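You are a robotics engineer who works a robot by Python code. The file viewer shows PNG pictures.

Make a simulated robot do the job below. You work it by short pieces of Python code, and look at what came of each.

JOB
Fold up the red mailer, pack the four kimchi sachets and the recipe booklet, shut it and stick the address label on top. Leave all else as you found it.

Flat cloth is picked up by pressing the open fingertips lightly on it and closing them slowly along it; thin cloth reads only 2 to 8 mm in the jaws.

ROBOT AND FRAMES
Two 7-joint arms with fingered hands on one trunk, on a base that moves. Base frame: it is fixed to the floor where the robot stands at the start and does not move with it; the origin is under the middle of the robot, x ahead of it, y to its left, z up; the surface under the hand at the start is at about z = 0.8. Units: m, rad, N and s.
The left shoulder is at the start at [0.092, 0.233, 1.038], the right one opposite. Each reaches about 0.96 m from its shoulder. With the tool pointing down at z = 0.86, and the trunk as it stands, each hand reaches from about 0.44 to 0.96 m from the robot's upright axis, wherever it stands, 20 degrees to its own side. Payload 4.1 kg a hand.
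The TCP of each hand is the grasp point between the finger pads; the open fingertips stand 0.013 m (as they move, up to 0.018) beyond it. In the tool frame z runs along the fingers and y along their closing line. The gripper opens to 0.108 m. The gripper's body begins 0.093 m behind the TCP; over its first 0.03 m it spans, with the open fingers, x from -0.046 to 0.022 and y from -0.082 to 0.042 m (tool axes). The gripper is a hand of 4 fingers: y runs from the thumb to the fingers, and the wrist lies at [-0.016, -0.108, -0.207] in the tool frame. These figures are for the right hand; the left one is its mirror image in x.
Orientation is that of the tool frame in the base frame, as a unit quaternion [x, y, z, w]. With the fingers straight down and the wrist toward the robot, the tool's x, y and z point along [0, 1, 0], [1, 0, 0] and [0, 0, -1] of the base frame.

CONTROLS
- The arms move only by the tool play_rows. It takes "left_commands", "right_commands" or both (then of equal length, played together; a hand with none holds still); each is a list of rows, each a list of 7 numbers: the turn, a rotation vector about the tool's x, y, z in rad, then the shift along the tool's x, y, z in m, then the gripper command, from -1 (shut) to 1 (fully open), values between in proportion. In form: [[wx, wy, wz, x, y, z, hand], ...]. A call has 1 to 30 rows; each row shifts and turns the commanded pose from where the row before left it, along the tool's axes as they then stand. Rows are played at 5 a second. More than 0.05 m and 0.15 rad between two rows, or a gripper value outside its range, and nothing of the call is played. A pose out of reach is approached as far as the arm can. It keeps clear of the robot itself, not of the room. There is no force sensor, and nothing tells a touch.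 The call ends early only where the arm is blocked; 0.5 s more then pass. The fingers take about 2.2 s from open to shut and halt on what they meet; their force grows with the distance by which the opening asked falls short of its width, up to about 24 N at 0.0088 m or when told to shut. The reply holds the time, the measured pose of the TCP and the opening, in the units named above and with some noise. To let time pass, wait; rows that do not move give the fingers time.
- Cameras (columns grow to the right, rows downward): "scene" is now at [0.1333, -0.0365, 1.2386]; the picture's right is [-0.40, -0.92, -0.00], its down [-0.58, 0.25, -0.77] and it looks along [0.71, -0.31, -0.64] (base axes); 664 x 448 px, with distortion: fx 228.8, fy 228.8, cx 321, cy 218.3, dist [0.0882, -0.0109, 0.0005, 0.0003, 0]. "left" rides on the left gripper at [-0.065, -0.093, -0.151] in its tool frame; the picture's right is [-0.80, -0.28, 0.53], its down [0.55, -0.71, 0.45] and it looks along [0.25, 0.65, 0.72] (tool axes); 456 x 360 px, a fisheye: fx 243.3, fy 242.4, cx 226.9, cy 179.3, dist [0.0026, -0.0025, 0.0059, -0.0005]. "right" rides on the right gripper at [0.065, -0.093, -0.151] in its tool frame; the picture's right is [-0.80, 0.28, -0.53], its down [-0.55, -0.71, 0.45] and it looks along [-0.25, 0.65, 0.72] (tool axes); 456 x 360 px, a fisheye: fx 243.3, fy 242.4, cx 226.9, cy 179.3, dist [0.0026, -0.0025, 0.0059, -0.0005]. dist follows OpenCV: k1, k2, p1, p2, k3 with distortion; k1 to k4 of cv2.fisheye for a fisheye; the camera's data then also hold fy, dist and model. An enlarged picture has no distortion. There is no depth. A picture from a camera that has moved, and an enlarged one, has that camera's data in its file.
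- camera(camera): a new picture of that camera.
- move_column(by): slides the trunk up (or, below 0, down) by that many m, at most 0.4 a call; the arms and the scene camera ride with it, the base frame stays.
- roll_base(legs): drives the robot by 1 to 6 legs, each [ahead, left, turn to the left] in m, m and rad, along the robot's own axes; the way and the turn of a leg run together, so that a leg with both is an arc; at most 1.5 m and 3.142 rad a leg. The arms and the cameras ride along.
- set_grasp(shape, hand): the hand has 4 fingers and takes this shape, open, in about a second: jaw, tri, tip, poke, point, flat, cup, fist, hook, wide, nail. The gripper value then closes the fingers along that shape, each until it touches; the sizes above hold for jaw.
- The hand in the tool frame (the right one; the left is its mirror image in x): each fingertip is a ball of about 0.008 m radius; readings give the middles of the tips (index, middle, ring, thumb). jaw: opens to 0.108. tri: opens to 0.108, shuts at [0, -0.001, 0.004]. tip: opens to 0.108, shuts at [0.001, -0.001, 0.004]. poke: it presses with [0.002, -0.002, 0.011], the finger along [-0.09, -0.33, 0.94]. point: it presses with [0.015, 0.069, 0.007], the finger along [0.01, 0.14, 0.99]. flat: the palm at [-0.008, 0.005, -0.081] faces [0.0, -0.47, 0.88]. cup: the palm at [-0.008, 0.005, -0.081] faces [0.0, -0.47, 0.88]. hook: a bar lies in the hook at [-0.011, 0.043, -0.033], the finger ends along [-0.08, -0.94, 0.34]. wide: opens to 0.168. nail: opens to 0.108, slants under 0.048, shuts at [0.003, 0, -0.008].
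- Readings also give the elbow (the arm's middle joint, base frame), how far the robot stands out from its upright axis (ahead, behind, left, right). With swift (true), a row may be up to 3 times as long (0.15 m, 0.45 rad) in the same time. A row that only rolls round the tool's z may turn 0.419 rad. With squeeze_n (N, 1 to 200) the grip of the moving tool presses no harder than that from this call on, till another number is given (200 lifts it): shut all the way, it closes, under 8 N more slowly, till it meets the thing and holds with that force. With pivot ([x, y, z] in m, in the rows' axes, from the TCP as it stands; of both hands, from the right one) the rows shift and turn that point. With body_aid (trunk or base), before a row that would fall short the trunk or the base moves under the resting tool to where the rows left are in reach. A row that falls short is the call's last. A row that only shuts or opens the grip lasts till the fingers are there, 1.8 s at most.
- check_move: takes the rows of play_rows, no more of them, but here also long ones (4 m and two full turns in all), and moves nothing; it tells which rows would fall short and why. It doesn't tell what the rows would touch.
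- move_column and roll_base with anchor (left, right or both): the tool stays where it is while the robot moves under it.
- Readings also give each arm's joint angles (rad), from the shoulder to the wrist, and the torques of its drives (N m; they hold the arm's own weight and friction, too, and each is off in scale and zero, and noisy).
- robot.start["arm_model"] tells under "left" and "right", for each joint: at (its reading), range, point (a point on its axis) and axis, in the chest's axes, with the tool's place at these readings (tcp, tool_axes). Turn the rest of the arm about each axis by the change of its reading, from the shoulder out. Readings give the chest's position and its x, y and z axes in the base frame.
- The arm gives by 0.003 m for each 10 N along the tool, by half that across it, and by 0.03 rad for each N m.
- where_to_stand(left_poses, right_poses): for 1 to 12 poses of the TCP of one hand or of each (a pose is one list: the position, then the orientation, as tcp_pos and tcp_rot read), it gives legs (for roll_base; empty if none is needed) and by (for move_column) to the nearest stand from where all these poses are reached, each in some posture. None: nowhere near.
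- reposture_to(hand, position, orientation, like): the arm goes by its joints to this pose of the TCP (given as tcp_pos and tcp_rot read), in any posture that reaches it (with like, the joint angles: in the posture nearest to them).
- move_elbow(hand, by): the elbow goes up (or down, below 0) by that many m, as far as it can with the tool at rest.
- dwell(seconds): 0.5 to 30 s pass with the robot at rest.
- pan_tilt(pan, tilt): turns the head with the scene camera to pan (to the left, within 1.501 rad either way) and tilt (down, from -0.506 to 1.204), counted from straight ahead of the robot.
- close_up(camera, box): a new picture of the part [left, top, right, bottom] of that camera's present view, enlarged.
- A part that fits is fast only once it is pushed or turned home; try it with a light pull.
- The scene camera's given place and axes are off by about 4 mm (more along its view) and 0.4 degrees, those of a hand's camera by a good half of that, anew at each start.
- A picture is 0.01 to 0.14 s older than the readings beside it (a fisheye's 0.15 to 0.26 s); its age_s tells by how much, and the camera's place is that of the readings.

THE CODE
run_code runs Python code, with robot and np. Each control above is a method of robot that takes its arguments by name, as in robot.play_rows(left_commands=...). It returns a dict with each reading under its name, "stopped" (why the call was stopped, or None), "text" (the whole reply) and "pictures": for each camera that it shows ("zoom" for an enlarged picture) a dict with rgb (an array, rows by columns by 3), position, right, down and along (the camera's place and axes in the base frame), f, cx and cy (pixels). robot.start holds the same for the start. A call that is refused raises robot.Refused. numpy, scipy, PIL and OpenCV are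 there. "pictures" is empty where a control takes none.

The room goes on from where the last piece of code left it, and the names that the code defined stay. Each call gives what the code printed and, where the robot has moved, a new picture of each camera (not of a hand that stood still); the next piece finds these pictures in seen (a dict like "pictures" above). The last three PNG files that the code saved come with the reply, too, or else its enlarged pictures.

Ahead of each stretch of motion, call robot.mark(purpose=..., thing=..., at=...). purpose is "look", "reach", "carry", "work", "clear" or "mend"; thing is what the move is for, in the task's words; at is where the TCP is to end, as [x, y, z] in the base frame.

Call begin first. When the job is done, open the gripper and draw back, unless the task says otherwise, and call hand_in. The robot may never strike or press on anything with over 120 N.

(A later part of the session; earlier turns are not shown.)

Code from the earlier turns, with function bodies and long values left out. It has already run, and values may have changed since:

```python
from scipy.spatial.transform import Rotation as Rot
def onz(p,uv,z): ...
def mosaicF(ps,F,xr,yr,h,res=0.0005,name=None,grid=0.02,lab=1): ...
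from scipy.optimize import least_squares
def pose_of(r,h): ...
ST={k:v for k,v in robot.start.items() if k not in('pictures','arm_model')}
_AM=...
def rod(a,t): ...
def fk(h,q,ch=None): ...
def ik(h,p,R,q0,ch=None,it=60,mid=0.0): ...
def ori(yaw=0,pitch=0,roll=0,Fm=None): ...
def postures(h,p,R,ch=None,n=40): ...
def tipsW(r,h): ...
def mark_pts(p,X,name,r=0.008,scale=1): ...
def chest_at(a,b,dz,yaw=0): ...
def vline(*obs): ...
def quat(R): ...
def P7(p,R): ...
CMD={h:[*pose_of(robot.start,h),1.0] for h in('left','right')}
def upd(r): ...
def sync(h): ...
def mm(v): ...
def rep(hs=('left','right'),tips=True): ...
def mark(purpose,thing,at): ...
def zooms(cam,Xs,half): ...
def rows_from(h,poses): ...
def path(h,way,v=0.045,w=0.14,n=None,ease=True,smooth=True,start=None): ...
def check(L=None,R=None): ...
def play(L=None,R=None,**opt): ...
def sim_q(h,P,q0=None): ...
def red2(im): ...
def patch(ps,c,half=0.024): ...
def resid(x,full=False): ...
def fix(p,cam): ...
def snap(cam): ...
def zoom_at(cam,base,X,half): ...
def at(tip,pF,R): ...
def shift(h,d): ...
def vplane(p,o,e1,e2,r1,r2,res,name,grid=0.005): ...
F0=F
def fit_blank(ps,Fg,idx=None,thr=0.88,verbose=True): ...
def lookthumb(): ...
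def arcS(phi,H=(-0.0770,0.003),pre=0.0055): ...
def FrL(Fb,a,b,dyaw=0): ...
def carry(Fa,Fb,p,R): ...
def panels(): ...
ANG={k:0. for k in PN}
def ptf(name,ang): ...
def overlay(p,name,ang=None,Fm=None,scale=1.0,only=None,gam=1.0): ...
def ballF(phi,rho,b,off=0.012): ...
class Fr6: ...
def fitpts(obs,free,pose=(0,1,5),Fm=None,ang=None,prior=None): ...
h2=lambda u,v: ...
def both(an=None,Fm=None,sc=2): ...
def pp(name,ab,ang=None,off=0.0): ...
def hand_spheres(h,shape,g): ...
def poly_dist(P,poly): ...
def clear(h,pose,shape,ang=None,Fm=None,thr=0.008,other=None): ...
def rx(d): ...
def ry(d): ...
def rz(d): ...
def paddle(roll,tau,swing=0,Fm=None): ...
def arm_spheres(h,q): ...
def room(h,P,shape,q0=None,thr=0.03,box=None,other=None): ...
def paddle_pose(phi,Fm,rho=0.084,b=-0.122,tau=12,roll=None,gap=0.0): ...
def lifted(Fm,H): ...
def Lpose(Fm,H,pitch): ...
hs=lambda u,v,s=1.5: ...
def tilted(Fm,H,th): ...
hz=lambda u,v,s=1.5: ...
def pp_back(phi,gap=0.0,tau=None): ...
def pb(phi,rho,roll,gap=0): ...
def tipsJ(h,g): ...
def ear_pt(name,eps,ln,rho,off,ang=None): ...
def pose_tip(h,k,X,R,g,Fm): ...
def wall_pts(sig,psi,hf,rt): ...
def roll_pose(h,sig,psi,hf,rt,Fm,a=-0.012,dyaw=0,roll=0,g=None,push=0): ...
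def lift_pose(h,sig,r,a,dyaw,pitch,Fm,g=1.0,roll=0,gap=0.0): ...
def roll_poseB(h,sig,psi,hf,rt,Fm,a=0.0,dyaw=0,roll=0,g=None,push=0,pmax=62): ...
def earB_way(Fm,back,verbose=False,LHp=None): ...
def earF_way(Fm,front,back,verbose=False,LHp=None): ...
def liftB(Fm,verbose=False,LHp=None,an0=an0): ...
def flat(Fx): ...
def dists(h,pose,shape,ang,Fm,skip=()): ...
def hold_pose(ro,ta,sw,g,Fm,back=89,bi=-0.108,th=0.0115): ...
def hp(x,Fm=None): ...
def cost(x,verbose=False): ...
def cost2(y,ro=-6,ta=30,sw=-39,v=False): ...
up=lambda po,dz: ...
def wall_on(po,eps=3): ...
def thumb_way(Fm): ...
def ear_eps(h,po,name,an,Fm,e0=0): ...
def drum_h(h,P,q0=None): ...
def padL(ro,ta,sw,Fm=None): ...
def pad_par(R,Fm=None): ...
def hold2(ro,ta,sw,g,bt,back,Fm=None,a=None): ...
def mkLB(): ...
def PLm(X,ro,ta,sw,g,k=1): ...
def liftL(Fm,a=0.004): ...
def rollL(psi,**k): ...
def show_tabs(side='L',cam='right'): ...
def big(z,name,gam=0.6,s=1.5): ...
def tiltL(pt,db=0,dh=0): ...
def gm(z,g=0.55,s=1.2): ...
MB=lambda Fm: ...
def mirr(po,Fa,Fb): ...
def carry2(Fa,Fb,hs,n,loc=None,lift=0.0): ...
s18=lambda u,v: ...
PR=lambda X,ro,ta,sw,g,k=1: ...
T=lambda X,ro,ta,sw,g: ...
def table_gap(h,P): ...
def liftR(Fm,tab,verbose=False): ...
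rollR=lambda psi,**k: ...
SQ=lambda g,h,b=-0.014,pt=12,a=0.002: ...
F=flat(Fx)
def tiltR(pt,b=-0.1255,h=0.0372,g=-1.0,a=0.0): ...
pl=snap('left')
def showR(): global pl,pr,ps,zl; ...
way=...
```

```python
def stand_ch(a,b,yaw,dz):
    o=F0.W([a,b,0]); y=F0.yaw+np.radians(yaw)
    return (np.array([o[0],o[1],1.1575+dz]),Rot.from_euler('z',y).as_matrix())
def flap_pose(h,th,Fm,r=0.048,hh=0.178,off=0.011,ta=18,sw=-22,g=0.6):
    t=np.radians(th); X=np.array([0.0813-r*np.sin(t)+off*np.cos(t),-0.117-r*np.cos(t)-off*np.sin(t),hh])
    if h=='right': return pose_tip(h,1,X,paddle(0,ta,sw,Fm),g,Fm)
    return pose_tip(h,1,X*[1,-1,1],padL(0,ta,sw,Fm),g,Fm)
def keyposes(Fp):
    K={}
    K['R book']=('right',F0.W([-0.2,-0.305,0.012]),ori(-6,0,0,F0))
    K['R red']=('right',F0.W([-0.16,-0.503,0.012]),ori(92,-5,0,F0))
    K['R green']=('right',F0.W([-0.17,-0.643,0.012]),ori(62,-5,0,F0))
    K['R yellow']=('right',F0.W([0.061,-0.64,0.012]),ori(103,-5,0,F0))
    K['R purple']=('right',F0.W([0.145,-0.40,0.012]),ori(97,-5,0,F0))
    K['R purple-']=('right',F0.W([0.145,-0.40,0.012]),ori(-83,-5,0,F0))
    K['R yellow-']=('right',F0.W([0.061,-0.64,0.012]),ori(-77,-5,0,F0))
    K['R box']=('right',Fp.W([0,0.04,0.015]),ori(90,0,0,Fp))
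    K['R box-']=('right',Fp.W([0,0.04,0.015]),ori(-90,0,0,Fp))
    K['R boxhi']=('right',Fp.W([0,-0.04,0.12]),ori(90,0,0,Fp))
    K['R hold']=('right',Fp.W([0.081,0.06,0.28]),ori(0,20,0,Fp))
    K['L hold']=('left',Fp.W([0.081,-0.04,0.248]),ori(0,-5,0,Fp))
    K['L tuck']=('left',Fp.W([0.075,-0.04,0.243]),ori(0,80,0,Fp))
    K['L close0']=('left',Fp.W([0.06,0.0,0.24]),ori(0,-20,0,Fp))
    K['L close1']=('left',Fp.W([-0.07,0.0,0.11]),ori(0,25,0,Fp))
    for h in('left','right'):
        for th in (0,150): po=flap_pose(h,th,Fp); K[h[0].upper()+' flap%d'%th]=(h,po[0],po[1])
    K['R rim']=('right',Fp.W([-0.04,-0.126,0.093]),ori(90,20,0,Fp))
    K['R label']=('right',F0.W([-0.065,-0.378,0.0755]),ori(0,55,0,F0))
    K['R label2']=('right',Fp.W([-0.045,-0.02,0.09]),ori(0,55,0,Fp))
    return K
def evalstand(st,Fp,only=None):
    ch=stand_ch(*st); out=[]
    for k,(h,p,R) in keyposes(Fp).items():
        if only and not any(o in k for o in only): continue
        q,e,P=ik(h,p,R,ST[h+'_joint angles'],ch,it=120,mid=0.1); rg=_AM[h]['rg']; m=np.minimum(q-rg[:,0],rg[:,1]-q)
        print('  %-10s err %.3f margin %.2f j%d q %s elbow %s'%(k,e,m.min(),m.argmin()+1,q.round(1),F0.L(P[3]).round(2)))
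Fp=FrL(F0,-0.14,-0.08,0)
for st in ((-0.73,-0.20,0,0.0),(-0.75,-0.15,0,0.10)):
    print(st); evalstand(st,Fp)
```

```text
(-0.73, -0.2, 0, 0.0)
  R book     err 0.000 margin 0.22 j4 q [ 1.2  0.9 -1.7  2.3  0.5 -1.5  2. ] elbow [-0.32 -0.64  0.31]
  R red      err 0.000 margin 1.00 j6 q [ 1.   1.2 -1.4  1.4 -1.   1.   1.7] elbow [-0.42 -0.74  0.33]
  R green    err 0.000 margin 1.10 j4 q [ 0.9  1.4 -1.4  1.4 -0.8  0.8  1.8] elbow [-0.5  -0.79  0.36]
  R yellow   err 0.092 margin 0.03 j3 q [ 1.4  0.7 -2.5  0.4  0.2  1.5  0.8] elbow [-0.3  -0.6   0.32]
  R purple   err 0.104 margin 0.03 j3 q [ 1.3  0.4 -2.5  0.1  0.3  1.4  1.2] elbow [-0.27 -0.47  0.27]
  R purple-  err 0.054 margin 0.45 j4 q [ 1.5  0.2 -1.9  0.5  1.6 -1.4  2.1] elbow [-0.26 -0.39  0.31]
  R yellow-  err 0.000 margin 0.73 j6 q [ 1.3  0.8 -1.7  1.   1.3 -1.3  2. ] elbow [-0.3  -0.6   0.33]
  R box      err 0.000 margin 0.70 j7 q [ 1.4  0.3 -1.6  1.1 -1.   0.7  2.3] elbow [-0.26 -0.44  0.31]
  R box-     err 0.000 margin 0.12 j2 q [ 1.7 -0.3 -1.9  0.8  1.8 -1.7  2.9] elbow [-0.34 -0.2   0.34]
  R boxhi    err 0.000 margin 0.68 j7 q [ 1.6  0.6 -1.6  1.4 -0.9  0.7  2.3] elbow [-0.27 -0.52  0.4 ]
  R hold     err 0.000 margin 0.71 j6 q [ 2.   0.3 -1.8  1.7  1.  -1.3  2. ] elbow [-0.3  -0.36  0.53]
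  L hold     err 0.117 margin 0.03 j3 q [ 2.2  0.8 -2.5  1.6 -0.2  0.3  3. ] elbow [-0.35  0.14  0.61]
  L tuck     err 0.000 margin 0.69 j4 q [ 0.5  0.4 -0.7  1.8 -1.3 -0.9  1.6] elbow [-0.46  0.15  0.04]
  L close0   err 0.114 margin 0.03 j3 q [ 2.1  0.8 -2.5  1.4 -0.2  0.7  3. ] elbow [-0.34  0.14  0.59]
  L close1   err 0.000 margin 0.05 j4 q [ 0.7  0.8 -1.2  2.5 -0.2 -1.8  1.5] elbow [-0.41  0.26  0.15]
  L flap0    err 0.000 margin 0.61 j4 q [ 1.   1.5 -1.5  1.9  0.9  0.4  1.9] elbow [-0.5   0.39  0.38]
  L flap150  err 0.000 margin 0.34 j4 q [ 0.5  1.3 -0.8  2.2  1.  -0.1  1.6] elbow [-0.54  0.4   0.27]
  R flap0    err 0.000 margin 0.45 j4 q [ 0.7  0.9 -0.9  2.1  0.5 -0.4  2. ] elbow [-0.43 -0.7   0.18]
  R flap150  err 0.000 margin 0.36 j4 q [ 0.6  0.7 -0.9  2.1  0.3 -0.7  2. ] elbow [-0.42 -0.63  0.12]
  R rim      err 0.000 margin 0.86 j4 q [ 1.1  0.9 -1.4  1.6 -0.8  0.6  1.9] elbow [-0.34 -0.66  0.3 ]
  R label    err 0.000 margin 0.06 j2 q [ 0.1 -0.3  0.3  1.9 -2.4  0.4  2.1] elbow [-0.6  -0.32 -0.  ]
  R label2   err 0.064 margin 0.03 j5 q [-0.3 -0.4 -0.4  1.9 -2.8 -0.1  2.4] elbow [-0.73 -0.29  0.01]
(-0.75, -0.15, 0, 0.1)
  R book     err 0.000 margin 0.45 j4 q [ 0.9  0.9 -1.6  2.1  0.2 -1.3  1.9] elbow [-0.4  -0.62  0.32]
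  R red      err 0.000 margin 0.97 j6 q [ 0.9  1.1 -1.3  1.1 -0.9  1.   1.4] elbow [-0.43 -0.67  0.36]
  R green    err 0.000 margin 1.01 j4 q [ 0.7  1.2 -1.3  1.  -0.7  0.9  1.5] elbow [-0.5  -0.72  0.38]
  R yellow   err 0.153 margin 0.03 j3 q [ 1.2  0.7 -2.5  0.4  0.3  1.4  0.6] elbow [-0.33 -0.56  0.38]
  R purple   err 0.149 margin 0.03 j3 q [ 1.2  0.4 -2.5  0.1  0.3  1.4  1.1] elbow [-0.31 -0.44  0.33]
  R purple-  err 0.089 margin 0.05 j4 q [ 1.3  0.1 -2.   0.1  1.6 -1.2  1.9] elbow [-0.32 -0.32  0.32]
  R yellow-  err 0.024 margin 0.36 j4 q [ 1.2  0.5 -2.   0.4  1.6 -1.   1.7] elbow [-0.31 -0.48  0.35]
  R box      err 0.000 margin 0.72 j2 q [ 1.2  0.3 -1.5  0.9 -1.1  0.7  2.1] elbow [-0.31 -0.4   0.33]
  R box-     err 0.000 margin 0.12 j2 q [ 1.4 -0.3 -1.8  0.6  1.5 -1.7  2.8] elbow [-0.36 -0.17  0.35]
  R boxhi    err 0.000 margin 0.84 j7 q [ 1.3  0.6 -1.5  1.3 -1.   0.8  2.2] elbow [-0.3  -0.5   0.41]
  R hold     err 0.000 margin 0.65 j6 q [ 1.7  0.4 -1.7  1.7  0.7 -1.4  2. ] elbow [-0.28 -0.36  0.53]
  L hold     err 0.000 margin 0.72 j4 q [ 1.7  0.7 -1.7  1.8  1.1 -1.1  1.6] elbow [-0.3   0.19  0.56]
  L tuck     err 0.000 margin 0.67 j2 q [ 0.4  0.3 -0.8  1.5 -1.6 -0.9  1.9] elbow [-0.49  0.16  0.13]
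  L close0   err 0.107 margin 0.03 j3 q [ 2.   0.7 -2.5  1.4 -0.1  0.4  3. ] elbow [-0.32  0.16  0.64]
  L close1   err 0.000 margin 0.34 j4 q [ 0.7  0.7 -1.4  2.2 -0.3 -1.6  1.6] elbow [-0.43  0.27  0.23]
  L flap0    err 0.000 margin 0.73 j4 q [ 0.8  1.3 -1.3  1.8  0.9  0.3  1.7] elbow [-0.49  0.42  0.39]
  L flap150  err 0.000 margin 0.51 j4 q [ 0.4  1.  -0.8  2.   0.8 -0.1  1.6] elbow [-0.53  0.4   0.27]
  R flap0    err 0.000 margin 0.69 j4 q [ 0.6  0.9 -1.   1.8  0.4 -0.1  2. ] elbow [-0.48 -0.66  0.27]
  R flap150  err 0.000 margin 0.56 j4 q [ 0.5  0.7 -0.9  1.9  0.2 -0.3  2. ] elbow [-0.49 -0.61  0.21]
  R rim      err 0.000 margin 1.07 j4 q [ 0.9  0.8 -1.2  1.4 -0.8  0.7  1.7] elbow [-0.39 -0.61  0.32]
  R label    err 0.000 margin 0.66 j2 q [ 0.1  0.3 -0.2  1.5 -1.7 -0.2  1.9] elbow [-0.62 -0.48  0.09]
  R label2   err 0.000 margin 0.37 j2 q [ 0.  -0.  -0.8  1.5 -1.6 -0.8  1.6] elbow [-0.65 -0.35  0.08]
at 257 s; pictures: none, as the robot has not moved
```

```python
Fp=FrL(F0,-0.085,-0.075,0)
def p7(p,R): return [*map(float,p),*map(float,Rot.from_matrix(R).as_quat())]
K=keyposes(Fp)
Rp=[p7(F0.W([0.061,-0.64,0.012]),ori(103,-3,0,F0)),p7(F0.W([0.145,-0.40,0.012]),ori(97,-3,0,F0))]+[p7(*K[k][1:]) for k in('R red','R green','R box','R boxhi')]
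r=robot.where_to_stand(right_poses=Rp); print(r['text'])
def ik_multi(h,p,R,ch,seeds):
    best=None
    for s in seeds:
        q,e,P=ik(h,p,R,s,ch,it=120,mid=0.1); rg=_AM[h]['rg']; m=np.minimum(q-rg[:,0],rg[:,1]-q).min(); sc=(e>0.002)*10+e*10-m
        if best is None or sc<best[0]-0.15: best=(sc,q,e,P,m)
    return best[1:]
SEEDS=[[1.2,0.8,-1.5,1.4,-1,0.8,2.0],[1.2,0.8,-1.5,1.8,0.5,-1.3,1.8],[0.4,0.4,-0.8,1.6,-1.4,-0.9,1.8]]
def evalstand(st,Fp,only=None,K=None):
    ch=stand_ch(*st)
    for k,(h,p,R) in (K or keyposes(Fp)).items():
        if only and not any(o in k for o in only): continue
        q,e,P,m=ik_multi(h,p,R,ch,SEEDS)
        print('  %-10s err %.3f margin %.2f q %s elbow %s'%(k,e,m,q.round(1),F0.L(P[3]).round(2)))
for st in ((-0.64,-0.20,0,0.0),(-0.64,-0.20,0,0.12)):
    print(st); evalstand(st,Fp)
W=carry2(F,Fp,('right',),10,lift=0.0005); room('right',W['right'],'jaw',thr=0.06); check(R=W['right'])
print('booklet vs box corner',mm(F0.L(Fp.W([-0.083,-0.13,0]))))
```

```text
legs: [[0.375, -0.15, 0.0]]
by: 0.0
(-0.64, -0.2, 0, 0.0)
  R book     err 0.000 margin 0.03 q [ 0.7  0.7 -1.4  2.5  0.2 -1.9  1.8] elbow [-0.31 -0.64  0.16]
  R red      err 0.000 margin 0.77 q [ 0.9  1.4 -1.4  1.7 -1.   0.9  1.8] elbow [-0.39 -0.78  0.35]
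  R green    err 0.000 margin 0.81 q [ 0.7  1.6 -1.3  1.7 -0.8  0.7  1.8] elbow [-0.48 -0.81  0.39]
  R yellow   err 0.007 margin 0.03 q [ 1.2  0.7 -2.5  0.1  0.2  1.7  0.8] elbow [-0.23 -0.61  0.27]
  R purple   err 0.021 margin 0.03 q [ 1.4  0.5 -2.5  0.4  0.3  1.3  1.2] elbow [-0.18 -0.5   0.31]
  R purple-  err 0.000 margin 0.53 q [ 1.5  0.4 -1.8  1.   1.4 -1.5  2.3] elbow [-0.17 -0.46  0.34]
  R yellow-  err 0.000 margin 0.65 q [ 1.3  1.  -1.7  1.5  1.1 -1.4  2.2] elbow [-0.26 -0.69  0.36]
  R box      err 0.000 margin 0.62 q [ 1.5  0.4 -1.7  1.3 -1.   0.5  2.4] elbow [-0.17 -0.44  0.34]
  R box-     err 0.000 margin 0.14 q [ 1.7 -0.3 -1.9  0.5 -1.4  1.8 -0.6] elbow [-0.25 -0.2   0.34]
  R boxhi    err 0.000 margin 0.62 q [ 1.6  0.6 -1.7  1.5 -0.9  0.6  2.4] elbow [-0.18 -0.52  0.43]
  R hold     err 0.000 margin 0.67 q [ 2.1  0.3 -1.8  1.8  1.  -1.3  2.1] elbow [-0.21 -0.35  0.55]
  L hold     err 0.000 margin 0.47 q [ 1.7  0.9 -1.4  2.   1.2 -1.4  1.5] elbow [-0.23  0.22  0.48]
  L tuck     err 0.000 margin 0.56 q [ 0.7  0.6 -1.1  2.  -1.2 -1.3  1.7] elbow [-0.32  0.22  0.13]
  L close0   err 0.000 margin 0.56 q [ 1.7  1.  -1.4  2.   1.5 -1.4  1.3] elbow [-0.24  0.23  0.49]
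  L close1   err 0.000 margin 0.04 q [ 0.1  0.1 -0.7  2.5 -0.5 -1.6  0.5] elbow [-0.5   0.05 -0.02]
  L flap0    err 0.000 margin 0.55 q [ 0.6  1.5 -1.1  2.   0.6  0.3  2.1] elbow [-0.46  0.41  0.35]
  L flap150  err 0.000 margin 0.31 q [ 0.4  1.4 -0.8  2.2  0.5 -0.   2. ] elbow [-0.47  0.41  0.28]
  R flap0    err 0.000 margin 0.35 q [ 0.6  0.9 -0.8  2.2  0.4 -0.5  2. ] elbow [-0.36 -0.7   0.17]
  R flap150  err 0.000 margin 0.27 q [ 0.6  0.7 -0.9  2.2  0.2 -0.7  2.1] elbow [-0.35 -0.63  0.11]
  R rim      err 0.000 margin 0.74 q [ 1.2  0.9 -1.5  1.8 -0.8  0.5  2. ] elbow [-0.25 -0.67  0.31]
  R label    err 0.000 margin 0.43 q [ 0.5  0.9 -1.3  2.1 -1.  -1.3  1.8] elbow [-0.4  -0.71  0.14]
  R label2   err 0.000 margin 0.45 q [ 0.4  0.1 -1.2  1.8 -1.2 -1.4  1.3] elbow [-0.42 -0.42  0.01]
(-0.64, -0.2, 0, 0.12)
  R book     err 0.000 margin 0.29 q [ 0.7  0.7 -1.6  2.2  0.  -1.6  1.9] elbow [-0.32 -0.64  0.27]
  R red      err 0.000 margin 0.96 q [ 0.8  1.2 -1.4  1.6 -1.1  0.8  1.6] elbow [-0.37 -0.76  0.39]
  R green    err 0.000 margin 1.00 q [ 0.6  1.4 -1.3  1.5 -0.8  0.6  1.6] elbow [-0.45 -0.8   0.43]
  R yellow   err 0.042 margin 0.03 q [ 1.   0.6 -2.5  0.1  0.3  1.5  0.7] elbow [-0.25 -0.6   0.32]
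  R purple   err 0.051 margin 0.03 q [ 1.3  0.4 -2.5  0.4  0.3  1.2  1.1] elbow [-0.19 -0.5   0.37]
  R purple-  err 0.002 margin 0.36 q [ 1.3  0.1 -2.   0.4  1.6 -1.3  2.1] elbow [-0.2  -0.37  0.36]
  R yellow-  err 0.000 margin 0.75 q [ 1.1  0.9 -1.6  1.3  1.  -1.3  2.2] elbow [-0.26 -0.66  0.39]
  R box      err 0.000 margin 0.65 q [ 1.2  0.2 -1.6  1.  -1.1  0.6  2.2] elbow [-0.2  -0.42  0.35]
  R box-     err 0.007 margin 0.03 q [ 1.3 -0.4 -1.7  0.6  1.4 -1.8  2.9] elbow [-0.28 -0.2   0.35]
  R boxhi    err 0.000 margin 0.67 q [ 1.4  0.5 -1.7  1.4 -1.1  0.6  2.3] elbow [-0.18 -0.51  0.45]
  R hold     err 0.000 margin 0.56 q [ 1.8  0.2 -1.8  1.7  0.7 -1.4  2.1] elbow [-0.18 -0.35  0.55]
  L hold     err 0.000 margin 0.47 q [ 1.6  0.9 -1.8  2.   1.  -1.1  1.7] elbow [-0.21  0.2   0.57]
  L tuck     err 0.000 margin 0.75 q [ 0.5  0.6 -1.1  1.7 -1.4 -1.3  1.9] elbow [-0.36  0.21  0.2 ]
  L close0   err 0.000 margin 0.54 q [ 1.5  0.9 -1.5  2.   1.3 -1.3  1.4] elbow [-0.23  0.24  0.52]
  L close1   err 0.000 margin 0.23 q [ 0.6  0.8 -1.5  2.3 -0.5 -1.6  1.7] elbow [-0.37  0.27  0.24]
  L flap0    err 0.000 margin 0.75 q [ 0.5  1.3 -1.1  1.8  0.5  0.4  2. ] elbow [-0.45  0.39  0.38]
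  L flap150  err 0.000 margin 0.51 q [ 0.3  1.2 -0.8  2.   0.4  0.1  1.9] elbow [-0.48  0.38  0.32]
  R flap0    err 0.000 margin 0.56 q [ 0.4  0.8 -0.9  2.   0.3 -0.3  1.9] elbow [-0.4  -0.68  0.23]
  R flap150  err 0.000 margin 0.49 q [ 0.4  0.6 -0.9  2.   0.1 -0.5  1.9] elbow [-0.41 -0.61  0.17]
  R rim      err 0.000 margin 0.92 q [ 0.9  0.8 -1.4  1.6 -0.9  0.5  1.8] elbow [-0.28 -0.65  0.34]
  R label    err 0.000 margin 0.77 q [ 0.3  0.8 -1.2  1.7 -1.2 -1.2  2.1] elbow [-0.44 -0.68  0.21]
  R label2   err 0.000 margin 0.50 q [ 0.4  0.1 -1.4  1.5 -1.2 -1.4  1.7] elbow [-0.42 -0.44  0.12]
right rows 10 ik err 0.0001 q [ 1.23  0.64 -1.4   0.49 -0.82  1.22  1.57] {'table': (0.028, 'mid', 0)}
check: every row is in reach
right fingertips at the last pose, as now bent (base frame): [[0.561, -0.242, 0.826], [0.579, -0.245, 0.827], [0.596, -0.247, 0.83], [0.565, -0.263, 0.829]]
booklet vs box corner [-168. -205.    0.]
at 257 s; pictures: scene
```

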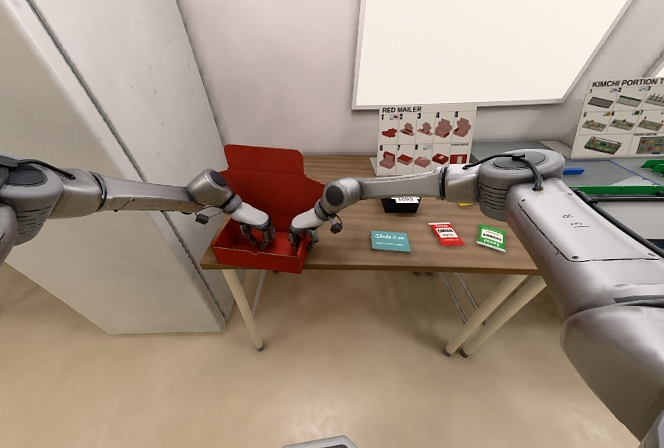

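```python
for st in ((-0.64,-0.22,8.8,0.0),):
    print(st); evalstand(st,Fp,only=['R yellow','R purple','R red','R green','R box','L close','L hold','flap'])
ps=snap('scene'); zb=zoom_at('scene',ps,F0.W([-0.2,-0.305,0.004]),22); big(zb,'a',1.0,1.5)
mosaicF([zb],F0,(-0.28,-0.12),(-0.39,-0.22),0.008,res=0.0002,name='b',grid=0.01)
sync('left'); pL,RL=pose_of(ST,'left')
Lwait=(F0.W([-0.345,0.262,0.19]),padL(0,20,-22,F0),0.6)
wayL=[(pL+[0,0,0.045],RL,-0.9),(pL+F.R@[-0.015,0.01,0.10],ori(-85,8,0,F),-0.7),(F0.W([-0.31,0.20,0.17]),padL(-45,48,-22,F0),0.0),Lwait]
PLl=path('left',wayL)
for po in PLl[:9]: print(mm(F.L(po[0])),clear('left',po,'jaw',None,F,0.02))
room('left',PLl,'jaw',thr=0.12,box={}); print(len(PLl)); check(L=PLl)
```

```text
(-0.64, -0.22, 8.8, 0.0)
  R red      err 0.000 margin 0.65 q [ 0.8  1.6 -1.4  1.9 -1.   0.7  1.7] elbow [-0.36 -0.79  0.38]
  R green    err 0.000 margin 0.66 q [ 0.5  1.8 -1.3  1.9 -0.5  0.5  1.5] elbow [-0.44 -0.81  0.44]
  R yellow   err 0.000 margin 0.51 q [ 1.   1.1 -1.5  0.5 -0.7  1.5  1. ] elbow [-0.22 -0.68  0.3 ]
  R purple   err 0.000 margin 0.33 q [ 1.2  0.7 -1.5  0.4 -0.8  1.4  1.3] elbow [-0.15 -0.53  0.29]
  R purple-  err 0.000 margin 0.56 q [ 1.5  0.6 -1.8  0.8 -1.7  1.4 -1.1] elbow [-0.14 -0.48  0.36]
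  R yellow-  err 0.000 margin 0.63 q [ 1.2  1.3 -1.7  1.7  1.1 -1.4  2.3] elbow [-0.25 -0.71  0.37]
  R box      err 0.000 margin 0.75 q [ 1.5  0.6 -1.7  1.8  1.3 -0.5  0.2] elbow [-0.13 -0.45  0.36]
  R box-     err 0.000 margin 0.25 q [ 1.7 -0.1 -1.9  0.7 -1.3  1.8 -0.4] elbow [-0.2  -0.21  0.35]
  R boxhi    err 0.000 margin 0.55 q [ 1.7  0.8 -1.8  1.6 -0.9  0.5  2.5] elbow [-0.15 -0.52  0.45]
  L hold     err 0.000 margin 0.59 q [ 1.7  0.8 -1.4  1.9  1.2 -1.3  1.4] elbow [-0.26  0.2   0.47]
  L close0   err 0.000 margin 0.66 q [ 1.7  0.8 -1.4  1.8  1.5 -1.3  1.2] elbow [-0.27  0.21  0.48]
  L close1   err 0.000 margin 0.05 q [ 0.6  0.6 -1.2  2.5 -0.2 -1.7  1.3] elbow [-0.4   0.24  0.11]
  L flap0    err 0.000 margin 0.70 q [ 1.   1.4 -1.5  1.8  0.5  0.4  2.2] elbow [-0.46  0.39  0.35]
  L flap150  err 0.000 margin 0.41 q [ 0.7  1.3 -1.1  2.1  0.6  0.   2. ] elbow [-0.48  0.39  0.3 ]
  R flap0    err 0.000 margin 0.26 q [ 0.4  1.  -0.7  2.3  0.3 -0.5  2.1] elbow [-0.35 -0.71  0.15]
  R flap150  err 0.000 margin 0.19 q [ 0.4  0.7 -0.8  2.3  0.1 -0.8  2.1] elbow [-0.33 -0.64  0.1 ]
[ 0.4 26.9 39.2] []
[-3.  29.1 83.8] []
[-15.9  38.  117.4] []
[-25.3  45.2 130. ] []
[-34.1  52.4 140.1] []
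[-42.6  59.5 148.1] []
[-50.6  66.6 154.4] []
[-58.3  73.8 159.5] []
[-65.7  81.1 163.8] []
left rows 18 ik err 0.0001 q [ 1.16  1.56 -1.75  1.93  0.68  0.53  1.98] {'table': (0.04, 'mid', 0), 'fridge': (0.1, 'drum', 4)}
18
check: every row is in reach
left fingertips at the last pose, as now bent (base frame): [[0.387, 0.234, 0.982], [0.388, 0.24, 0.965], [0.39, 0.25, 0.949], [0.37, 0.24, 0.974]]
at 257 s; pictures: scene, a.png, b.png
```

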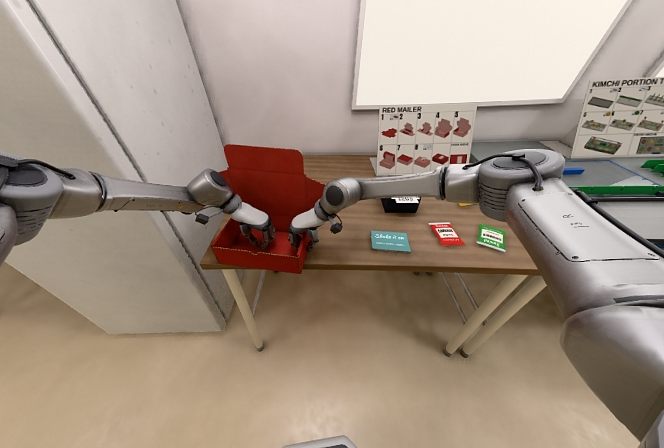

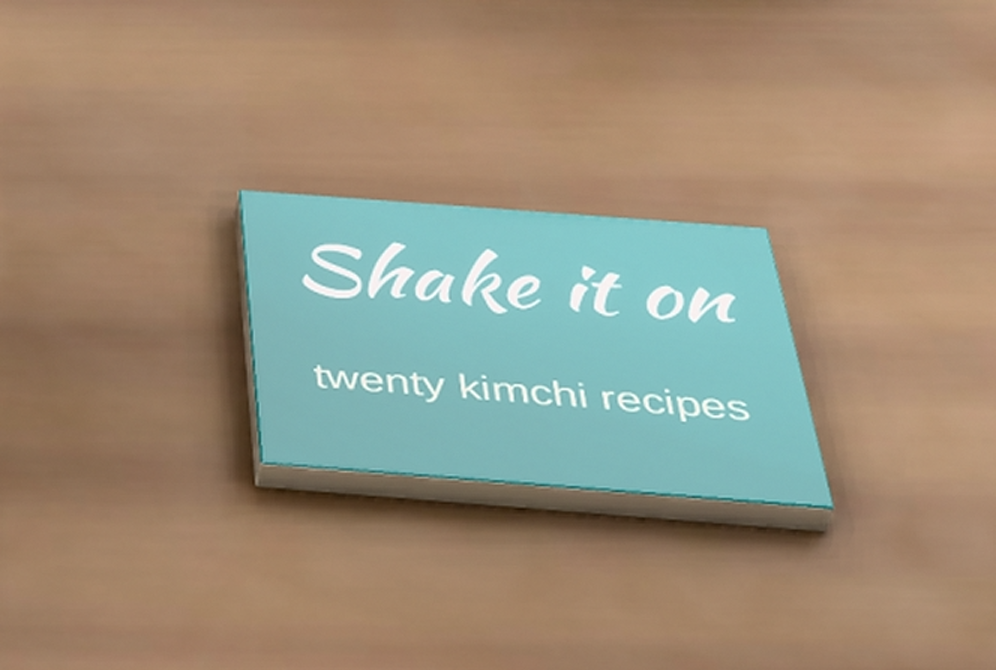

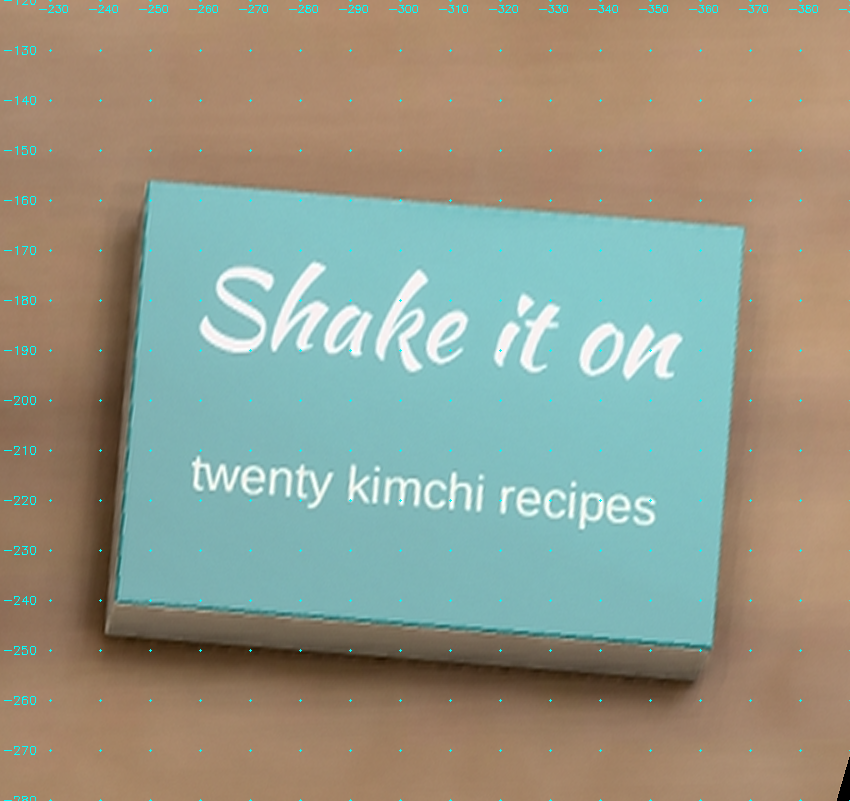

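```python
W=carry2(F,Fp,('right',),12,lift=0.0008)['right']
m0=(*pose_of(ST,'right'),-1.0)
PRr=[m0]*4+W+[up(W[-1],-0.002)]
mark('carry','red mailer',PRr[-1][0])
r=play(L=PLl,R=PRr)
Fprev2=F; F=Fp
rep()
ps=snap('scene'); pl=snap('left'); pr=snap('right')
overlay(pl,'b',None,F,2); overlay(pr,'c',None,F,2); overlay(zoom_at('scene',ps,F.W([0,0,0.08]),70),'a',None,F,1.5)
```

```text
left tcp [-261.9  337.8  175.6] meas-cmd [ -1.9   0.8 -14.4] rot err [0.008 0.001 0.001] open 0.0889 jaw
   tips tool [[-9.2, 50.8, 5.1], [9.8, 51.8, 4.3], [28.5, 51.4, 1.0], [5.9, -51.3, 2.8]] 
   tips F [[-211.0, 331.2, 183.0], [-210.0, 338.5, 165.5], [-210.5, 348.0, 149.0], [-313.1, 335.9, 168.6]]
   q [ 1.13  1.57 -1.74  1.94  0.69  0.54  1.94] tau [14.55, 8.62, 7.27, 1.2, -0.32, 0.99, 0.05] elbow [-0.67  0.6   0.41]
right tcp [  -2.3 -124.9   28.6] meas-cmd [1.9 2.1 2.6] rot err [ 0.006  0.004 -0.005] open 0.0101 jaw
   tips tool [[9.9, 11.5, 4.1], [-9.8, 12.8, 1.5], [-27.1, 12.0, -0.7], [1.5, -7.7, 2.4]] 
   tips F [[-12.3, -113.7, 24.0], [7.3, -112.1, 26.6], [24.6, -112.6, 28.9], [-3.7, -132.7, 26.5]]
   q [ 1.24  0.66 -1.4   0.54 -0.84  1.21  1.6 ] tau [27.89, 9.9, 7.14, 1.04, 1.38, -0.33, -0.06] elbow [-0.3  -0.33  0.29]
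t 261.5
at 261 s; pictures: scene, right, left, b.png, c.png, a.png
```

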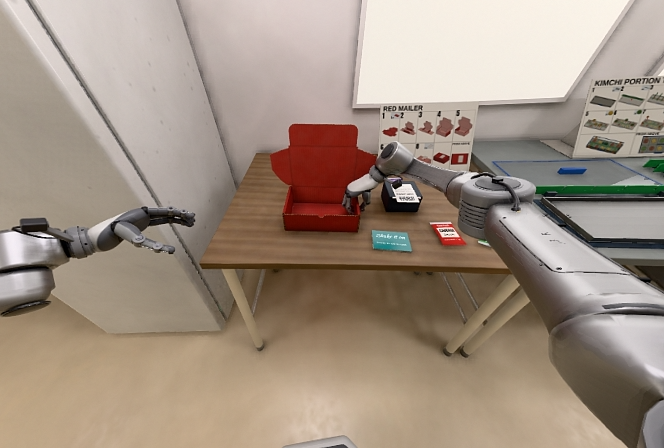

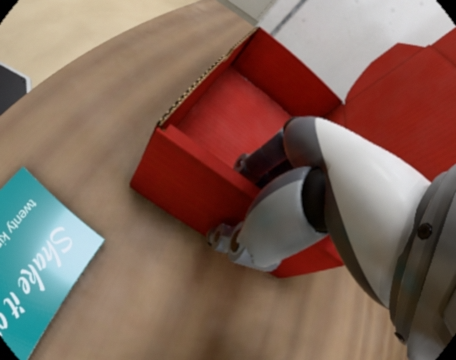

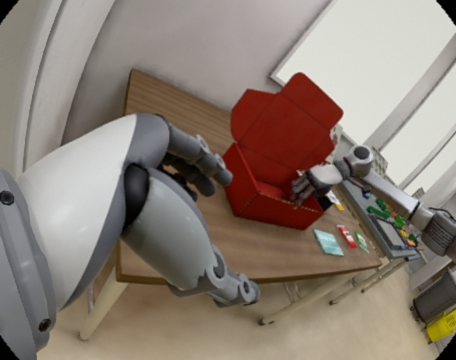

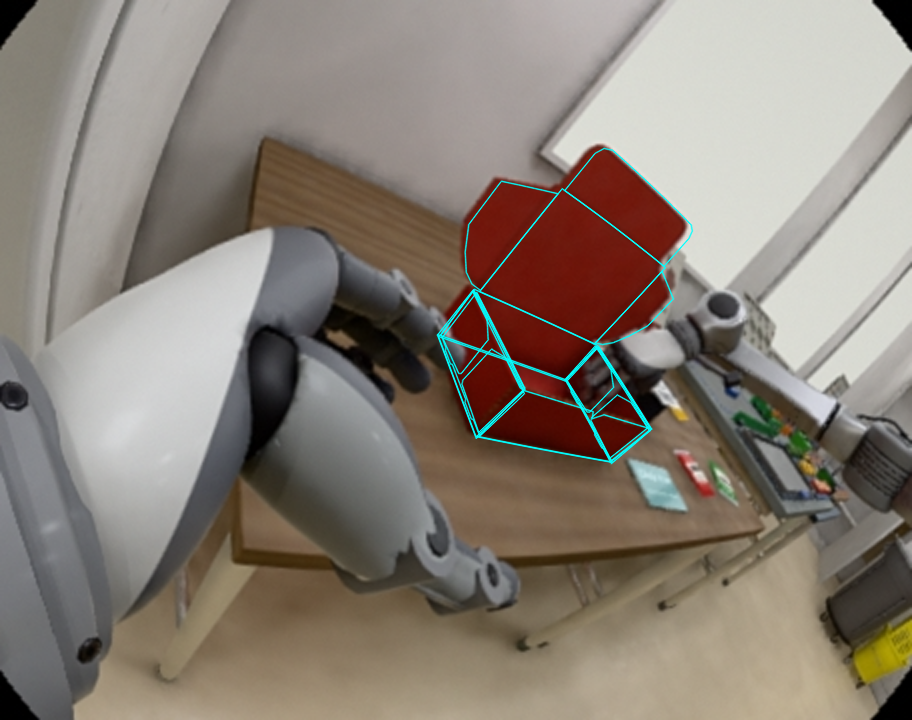

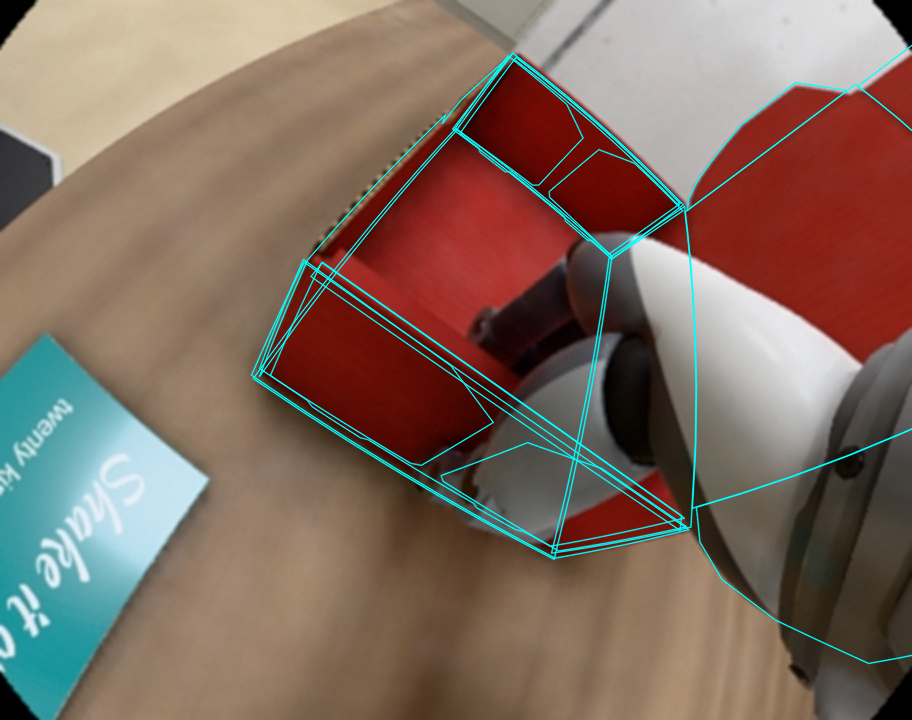

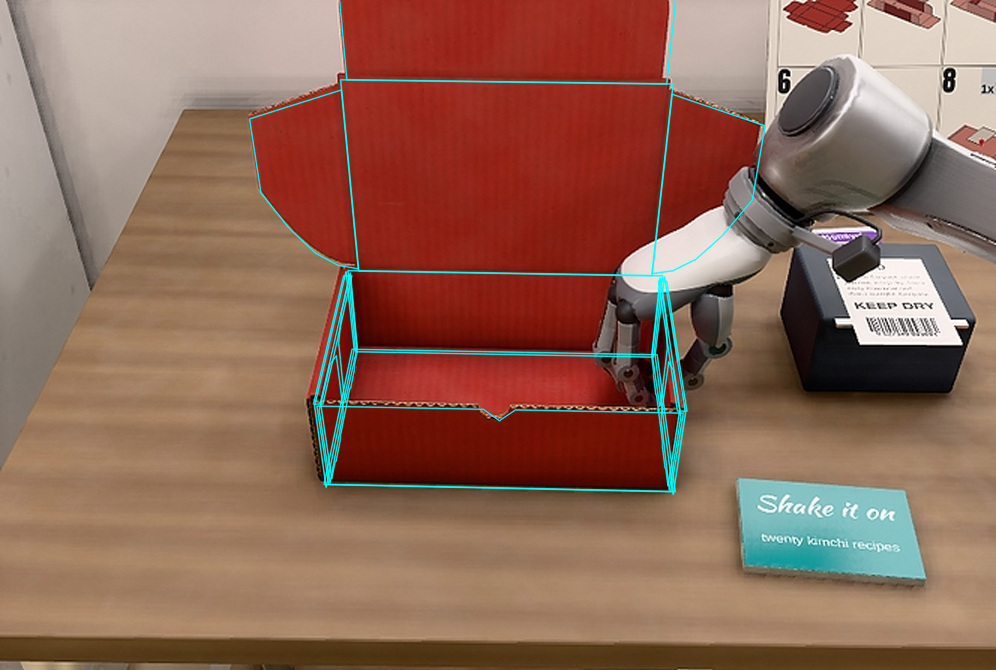

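```python
sync('left')
mark('clear','red mailer',F.W([-0.004,-0.122,0.03]))
p,R,_=CMD['right']
r=play(R=[(p+F.R@[0,0.003,0.002],R,-0.7),(p+F.R@[0,0.006,0.002],R,-0.35),(p+F.R@[0,0.006,0.002],R,-0.35)])
rep(('right',))
ps=snap('scene'); pl=snap('left'); pr=snap('right')
big(zoom_at('scene',ps,F.W([0.0,-0.1,0.04]),24),'a',0.6,1.5); big(zoom_at('left',pl,F.W([0.0,-0.12,0.05]),30),'b',0.6,1.8); big(pr,'c',0.7,2)
```

```text
right tcp [  -2.9 -120.9   30.3] meas-cmd [1.4 0.1 2.3] rot err [ 0.008  0.003 -0.003] open 0.0347 jaw
   tips tool [[9.1, 24.8, 3.5], [-10.4, 24.6, 3.5], [-26.2, 25.0, -0.1], [-1.4, -25.4, 3.0]] 
   tips F [[-12.2, -96.4, 25.7], [7.3, -96.4, 25.8], [23.1, -95.7, 29.4], [-1.2, -146.4, 28.4]]
   q [ 1.24  0.67 -1.4   0.57 -0.84  1.19  1.62] tau [28.52, 9.97, 7.8, 0.78, 1.61, -0.2, -0.06] elbow [-0.31 -0.33  0.29]
t 263.4
at 263 s; pictures: scene, right, a.png, b.png, c.png
```

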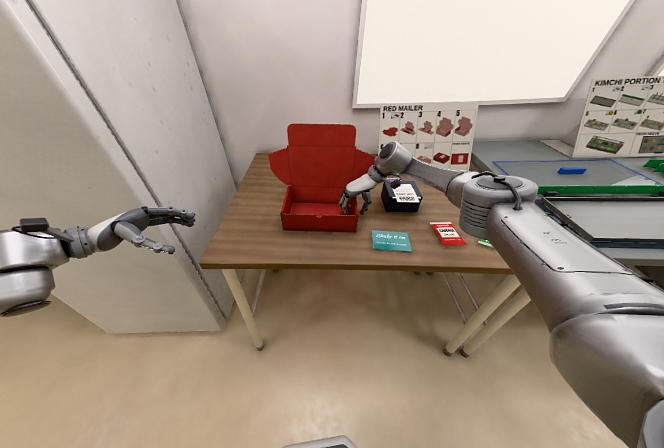

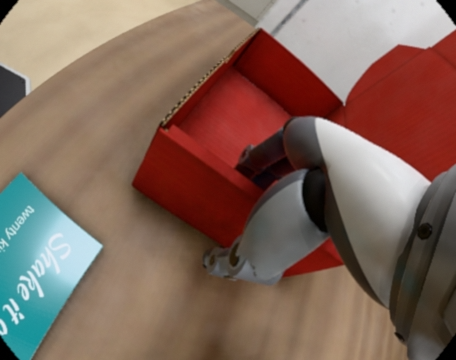

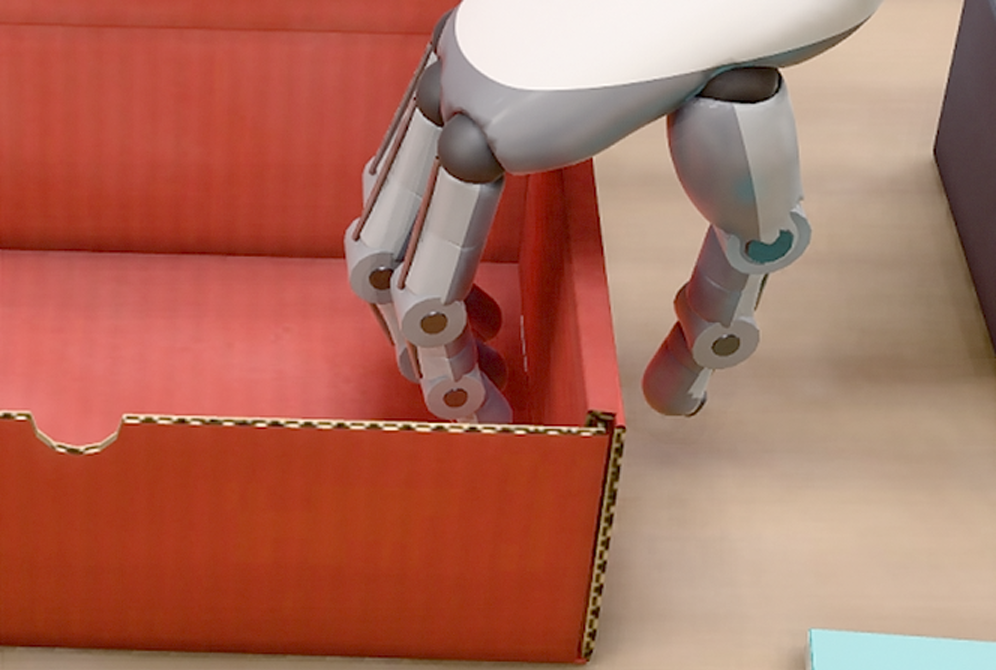

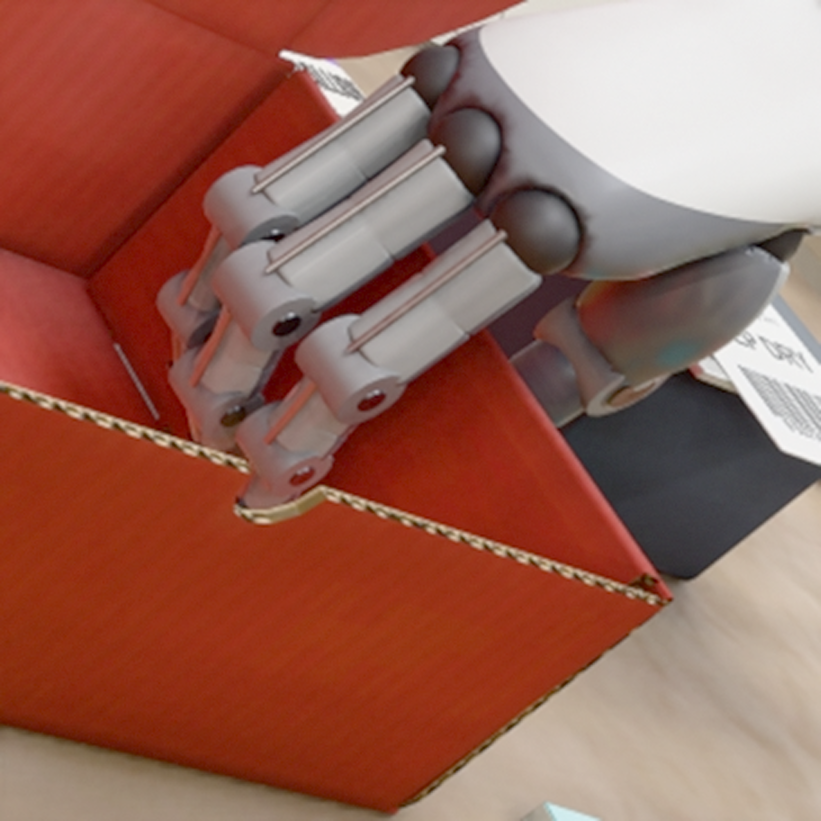

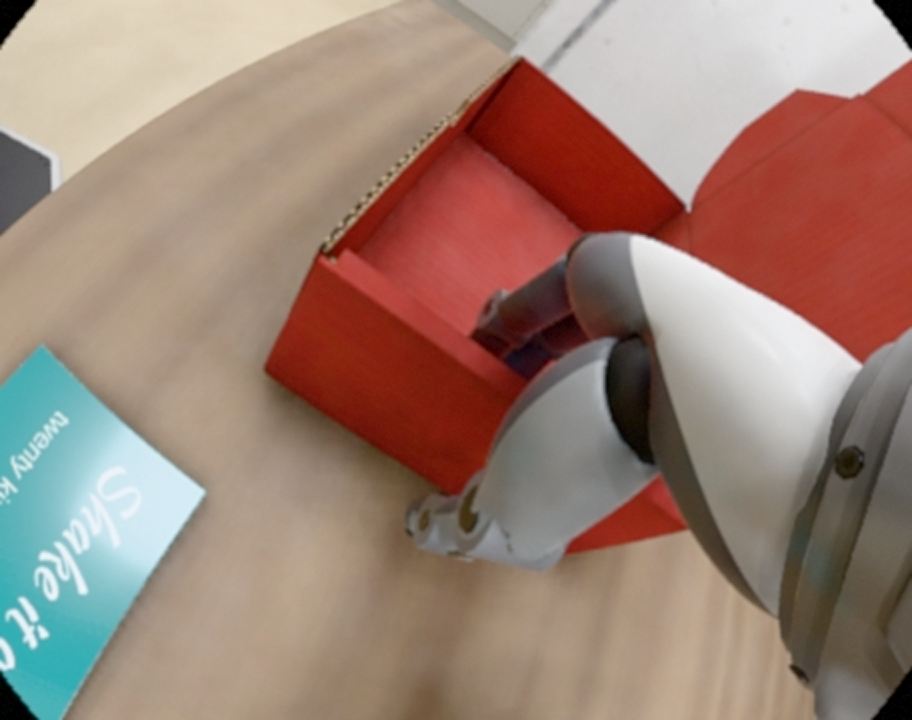

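```python
sync('right'); p,R=pose_of(ST,'right')
F=FrL(F0,-0.085,-0.068,0)
print('booklet corners by hand cam',mm(F0.L(onz(pr,[h2(45,347),h2(205,492)],0.8005+0.007))))
BK=np.array([-0.2028,-0.3058]); yb=-4.5
def gpose(c,yaw,h,g,pitch=0,roll=0,xo=-0.005,Fm=None):
    Fm=Fm or F0; R=ori(yaw,pitch,roll,Fm); return (Fm.W([c[0],c[1],h])-R@np.array([xo,0,0]),R,g)
way=[(p+F.R@[-0.002,0.002,0.04],R,-0.35),(p+F.R@[-0.012,0.0,0.085],ori(86,0,0,F0),-0.3),gpose([-0.15,-0.255],50,0.135,0.4),gpose([-0.195,-0.298],12,0.10,1.0),gpose(BK,yb,0.05,1.0)]
PRr=path('right',way)
for po in PRr: print(mm(F0.L(po[0])),round(po[2],2),clear('right',po,'jaw',None,F,0.012))
room('right',PRr,'jaw',thr=0.04,box={}); r=check(R=PRr)
```

```text
booklet corners by hand cam [[-242.1 -241.1    7. ]
 [-160.  -248.     7. ]]
[ -88.7 -194.3   53.7] -0.35 ['indextip-innerR 11']
[ -94.7 -194.7  100.2] -0.32 []
[-105.3 -198.4  119.7] -0.22 []
[-116.7 -208.1  126.4] -0.08 []
[-128.7 -221.7  131.1] 0.07 []
[-140.5 -236.4  133.8] 0.22 []
[-151.4 -249.3  135. ] 0.36 []
[-161.3 -259.1  134. ] 0.49 []
[-171.3 -268.7  129.7] 0.61 []
[-180.6 -277.7  122.8] 0.73 []
[-188.8 -285.5  113.7] 0.85 []
[-194.8 -291.8  103. ] 0.97 []
[-198.8 -296.3   87.7] 1.0 []
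[-201.6 -299.7   62.5] 1.0 []
[-202.4 -300.8   50. ] 1.0 []
right rows 15 ik err 0.0957 q [ 1.72  1.16 -2.54  1.71 -0.39 -0.23  2.97] {}
check: right hand would fall short: row 11, 12, 13, 14, 15 (row 11: joint 3, 7 at its end (1 is at the shoulder); short by 0.015 m and 0.14 rad; another posture of the arm reaches the last pose; with body_aid the robot looks for a place from which the rows are in reach)
right fingertips at the last pose, as now bent (base frame): [[0.466, -0.333, 0.845], [0.462, -0.351, 0.845], [0.458, -0.368, 0.849], [0.414, -0.332, 0.846]]
at 263 s; pictures: scene
```

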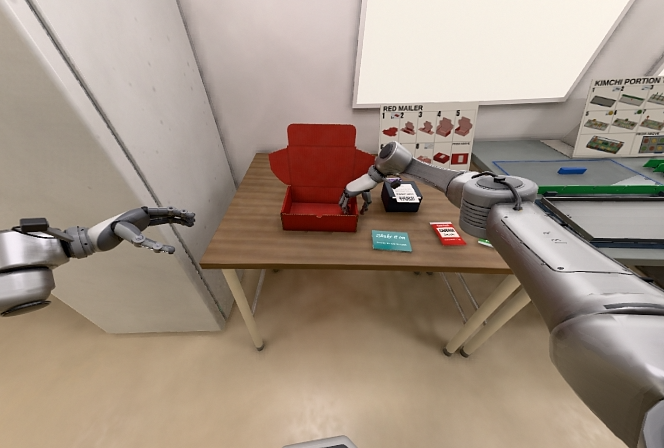

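```python
def jpath(h,qa,qb,g0,g1,n=6):
    out=[]
    for s in np.linspace(0,1,n+1)[1:]:
        q=qa+(qb-qa)*s; p,R,_,_=fk(h,q); out.append((p,R,g0+(g1-g0)*s))
    return out
def ypr(R,Fm=None):
    Fm=Fm or F0; s=least_squares(lambda x:Rot.from_matrix(ori(*x,Fm).T@R).as_rotvec(),[45,10,0]); return s.x.round(0)
qa,e,_=ik('right',way[1][0],way[1][1],ST['right_joint angles'])
qb,e,_=ik('right',*gpose(BK,yb,0.08,1)[:2],[1.1,0.6,-1.6,1.6,0.2,-1.2,1.9],mid=0.1); print(qa.round(2),qb.round(2),e)
for po in jpath('right',qa,qb,0,1): print(mm(F0.L(po[0])),ypr(po[1]))
for pt,ro in ((20,0),(30,0),(15,15),(15,-15),(25,-12)):
    way2=[way[0],way[1],gpose([-0.15,-0.255],48,0.135,0.4,pt,ro),gpose([-0.195,-0.298],12,0.10,1.0,pt*0.5,ro*0.5),gpose(BK,yb,0.05,1.0)]
    P=path('right',way2); print(pt,ro,end=' '); room('right',P,'jaw',thr=0.04,box={}); r=robot.check_move(right_commands=rows_from('right',P)); print('   ',r['text'][:150])
```

```text
[ 1.31  0.82 -1.37  0.8  -0.85  1.17  1.82] [ 1.12  1.26 -1.41  2.11  0.69 -1.18  1.59] 8.100708437211656e-07
[ -76.  -140.2  158. ] [76. 18. -6.]
[ -57.5 -121.3  200.2] [61. 32. -4.]
[ -46.9 -138.4  215.4] [45. 37.  3.]
[ -57.4 -180.6  191.2] [27. 31. 10.]
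[-106.5 -236.6  136.7] [ 9. 17. 10.]
[-202.4 -300.8   80. ] [-5. -0.  0.]
20 0 right rows 16 ik err 0.0001 q [ 1.86  1.07 -2.54  2.03  0.45 -0.69  2.28] {}
    every row is in reach
right fingertips at the last pose, as now bent (base frame): [[0.466, -0.333, 0.845], [0.462, -0.351, 0.845], [0.458, -0.368, 0.
30 0 right rows 17 ik err 0.0002 q [ 1.86  1.07 -2.54  2.03  0.45 -0.69  2.28] {}
    every row is in reach
right fingertips at the last pose, as now bent (base frame): [[0.466, -0.333, 0.845], [0.462, -0.351, 0.845], [0.458, -0.368, 0.
15 15 right rows 16 ik err 0.0001 q [ 1.86  1.07 -2.54  2.03  0.45 -0.69  2.28] {}
    right hand would fall short: row 13, 14, 15 (row 13: joint 3, 7 at its end (1 is at the shoulder); short by 0.014 m and 0.14 rad; another posture of t
15 -15 right rows 16 ik err 0.0002 q [ 1.84  1.09 -2.5   2.04  0.47 -0.71  2.24] {}
    every row is in reach
right fingertips at the last pose, as now bent (base frame): [[0.466, -0.333, 0.845], [0.462, -0.351, 0.844], [0.458, -0.368, 0.
25 -12 right rows 17 ik err 0.0001 q [ 1.86  1.07 -2.54  2.03  0.45 -0.69  2.28] {}
    every row is in reach
right fingertips at the last pose, as now bent (base frame): [[0.466, -0.333, 0.845], [0.462, -0.351, 0.845], [0.458, -0.368, 0.
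at 263 s; pictures: scene
```

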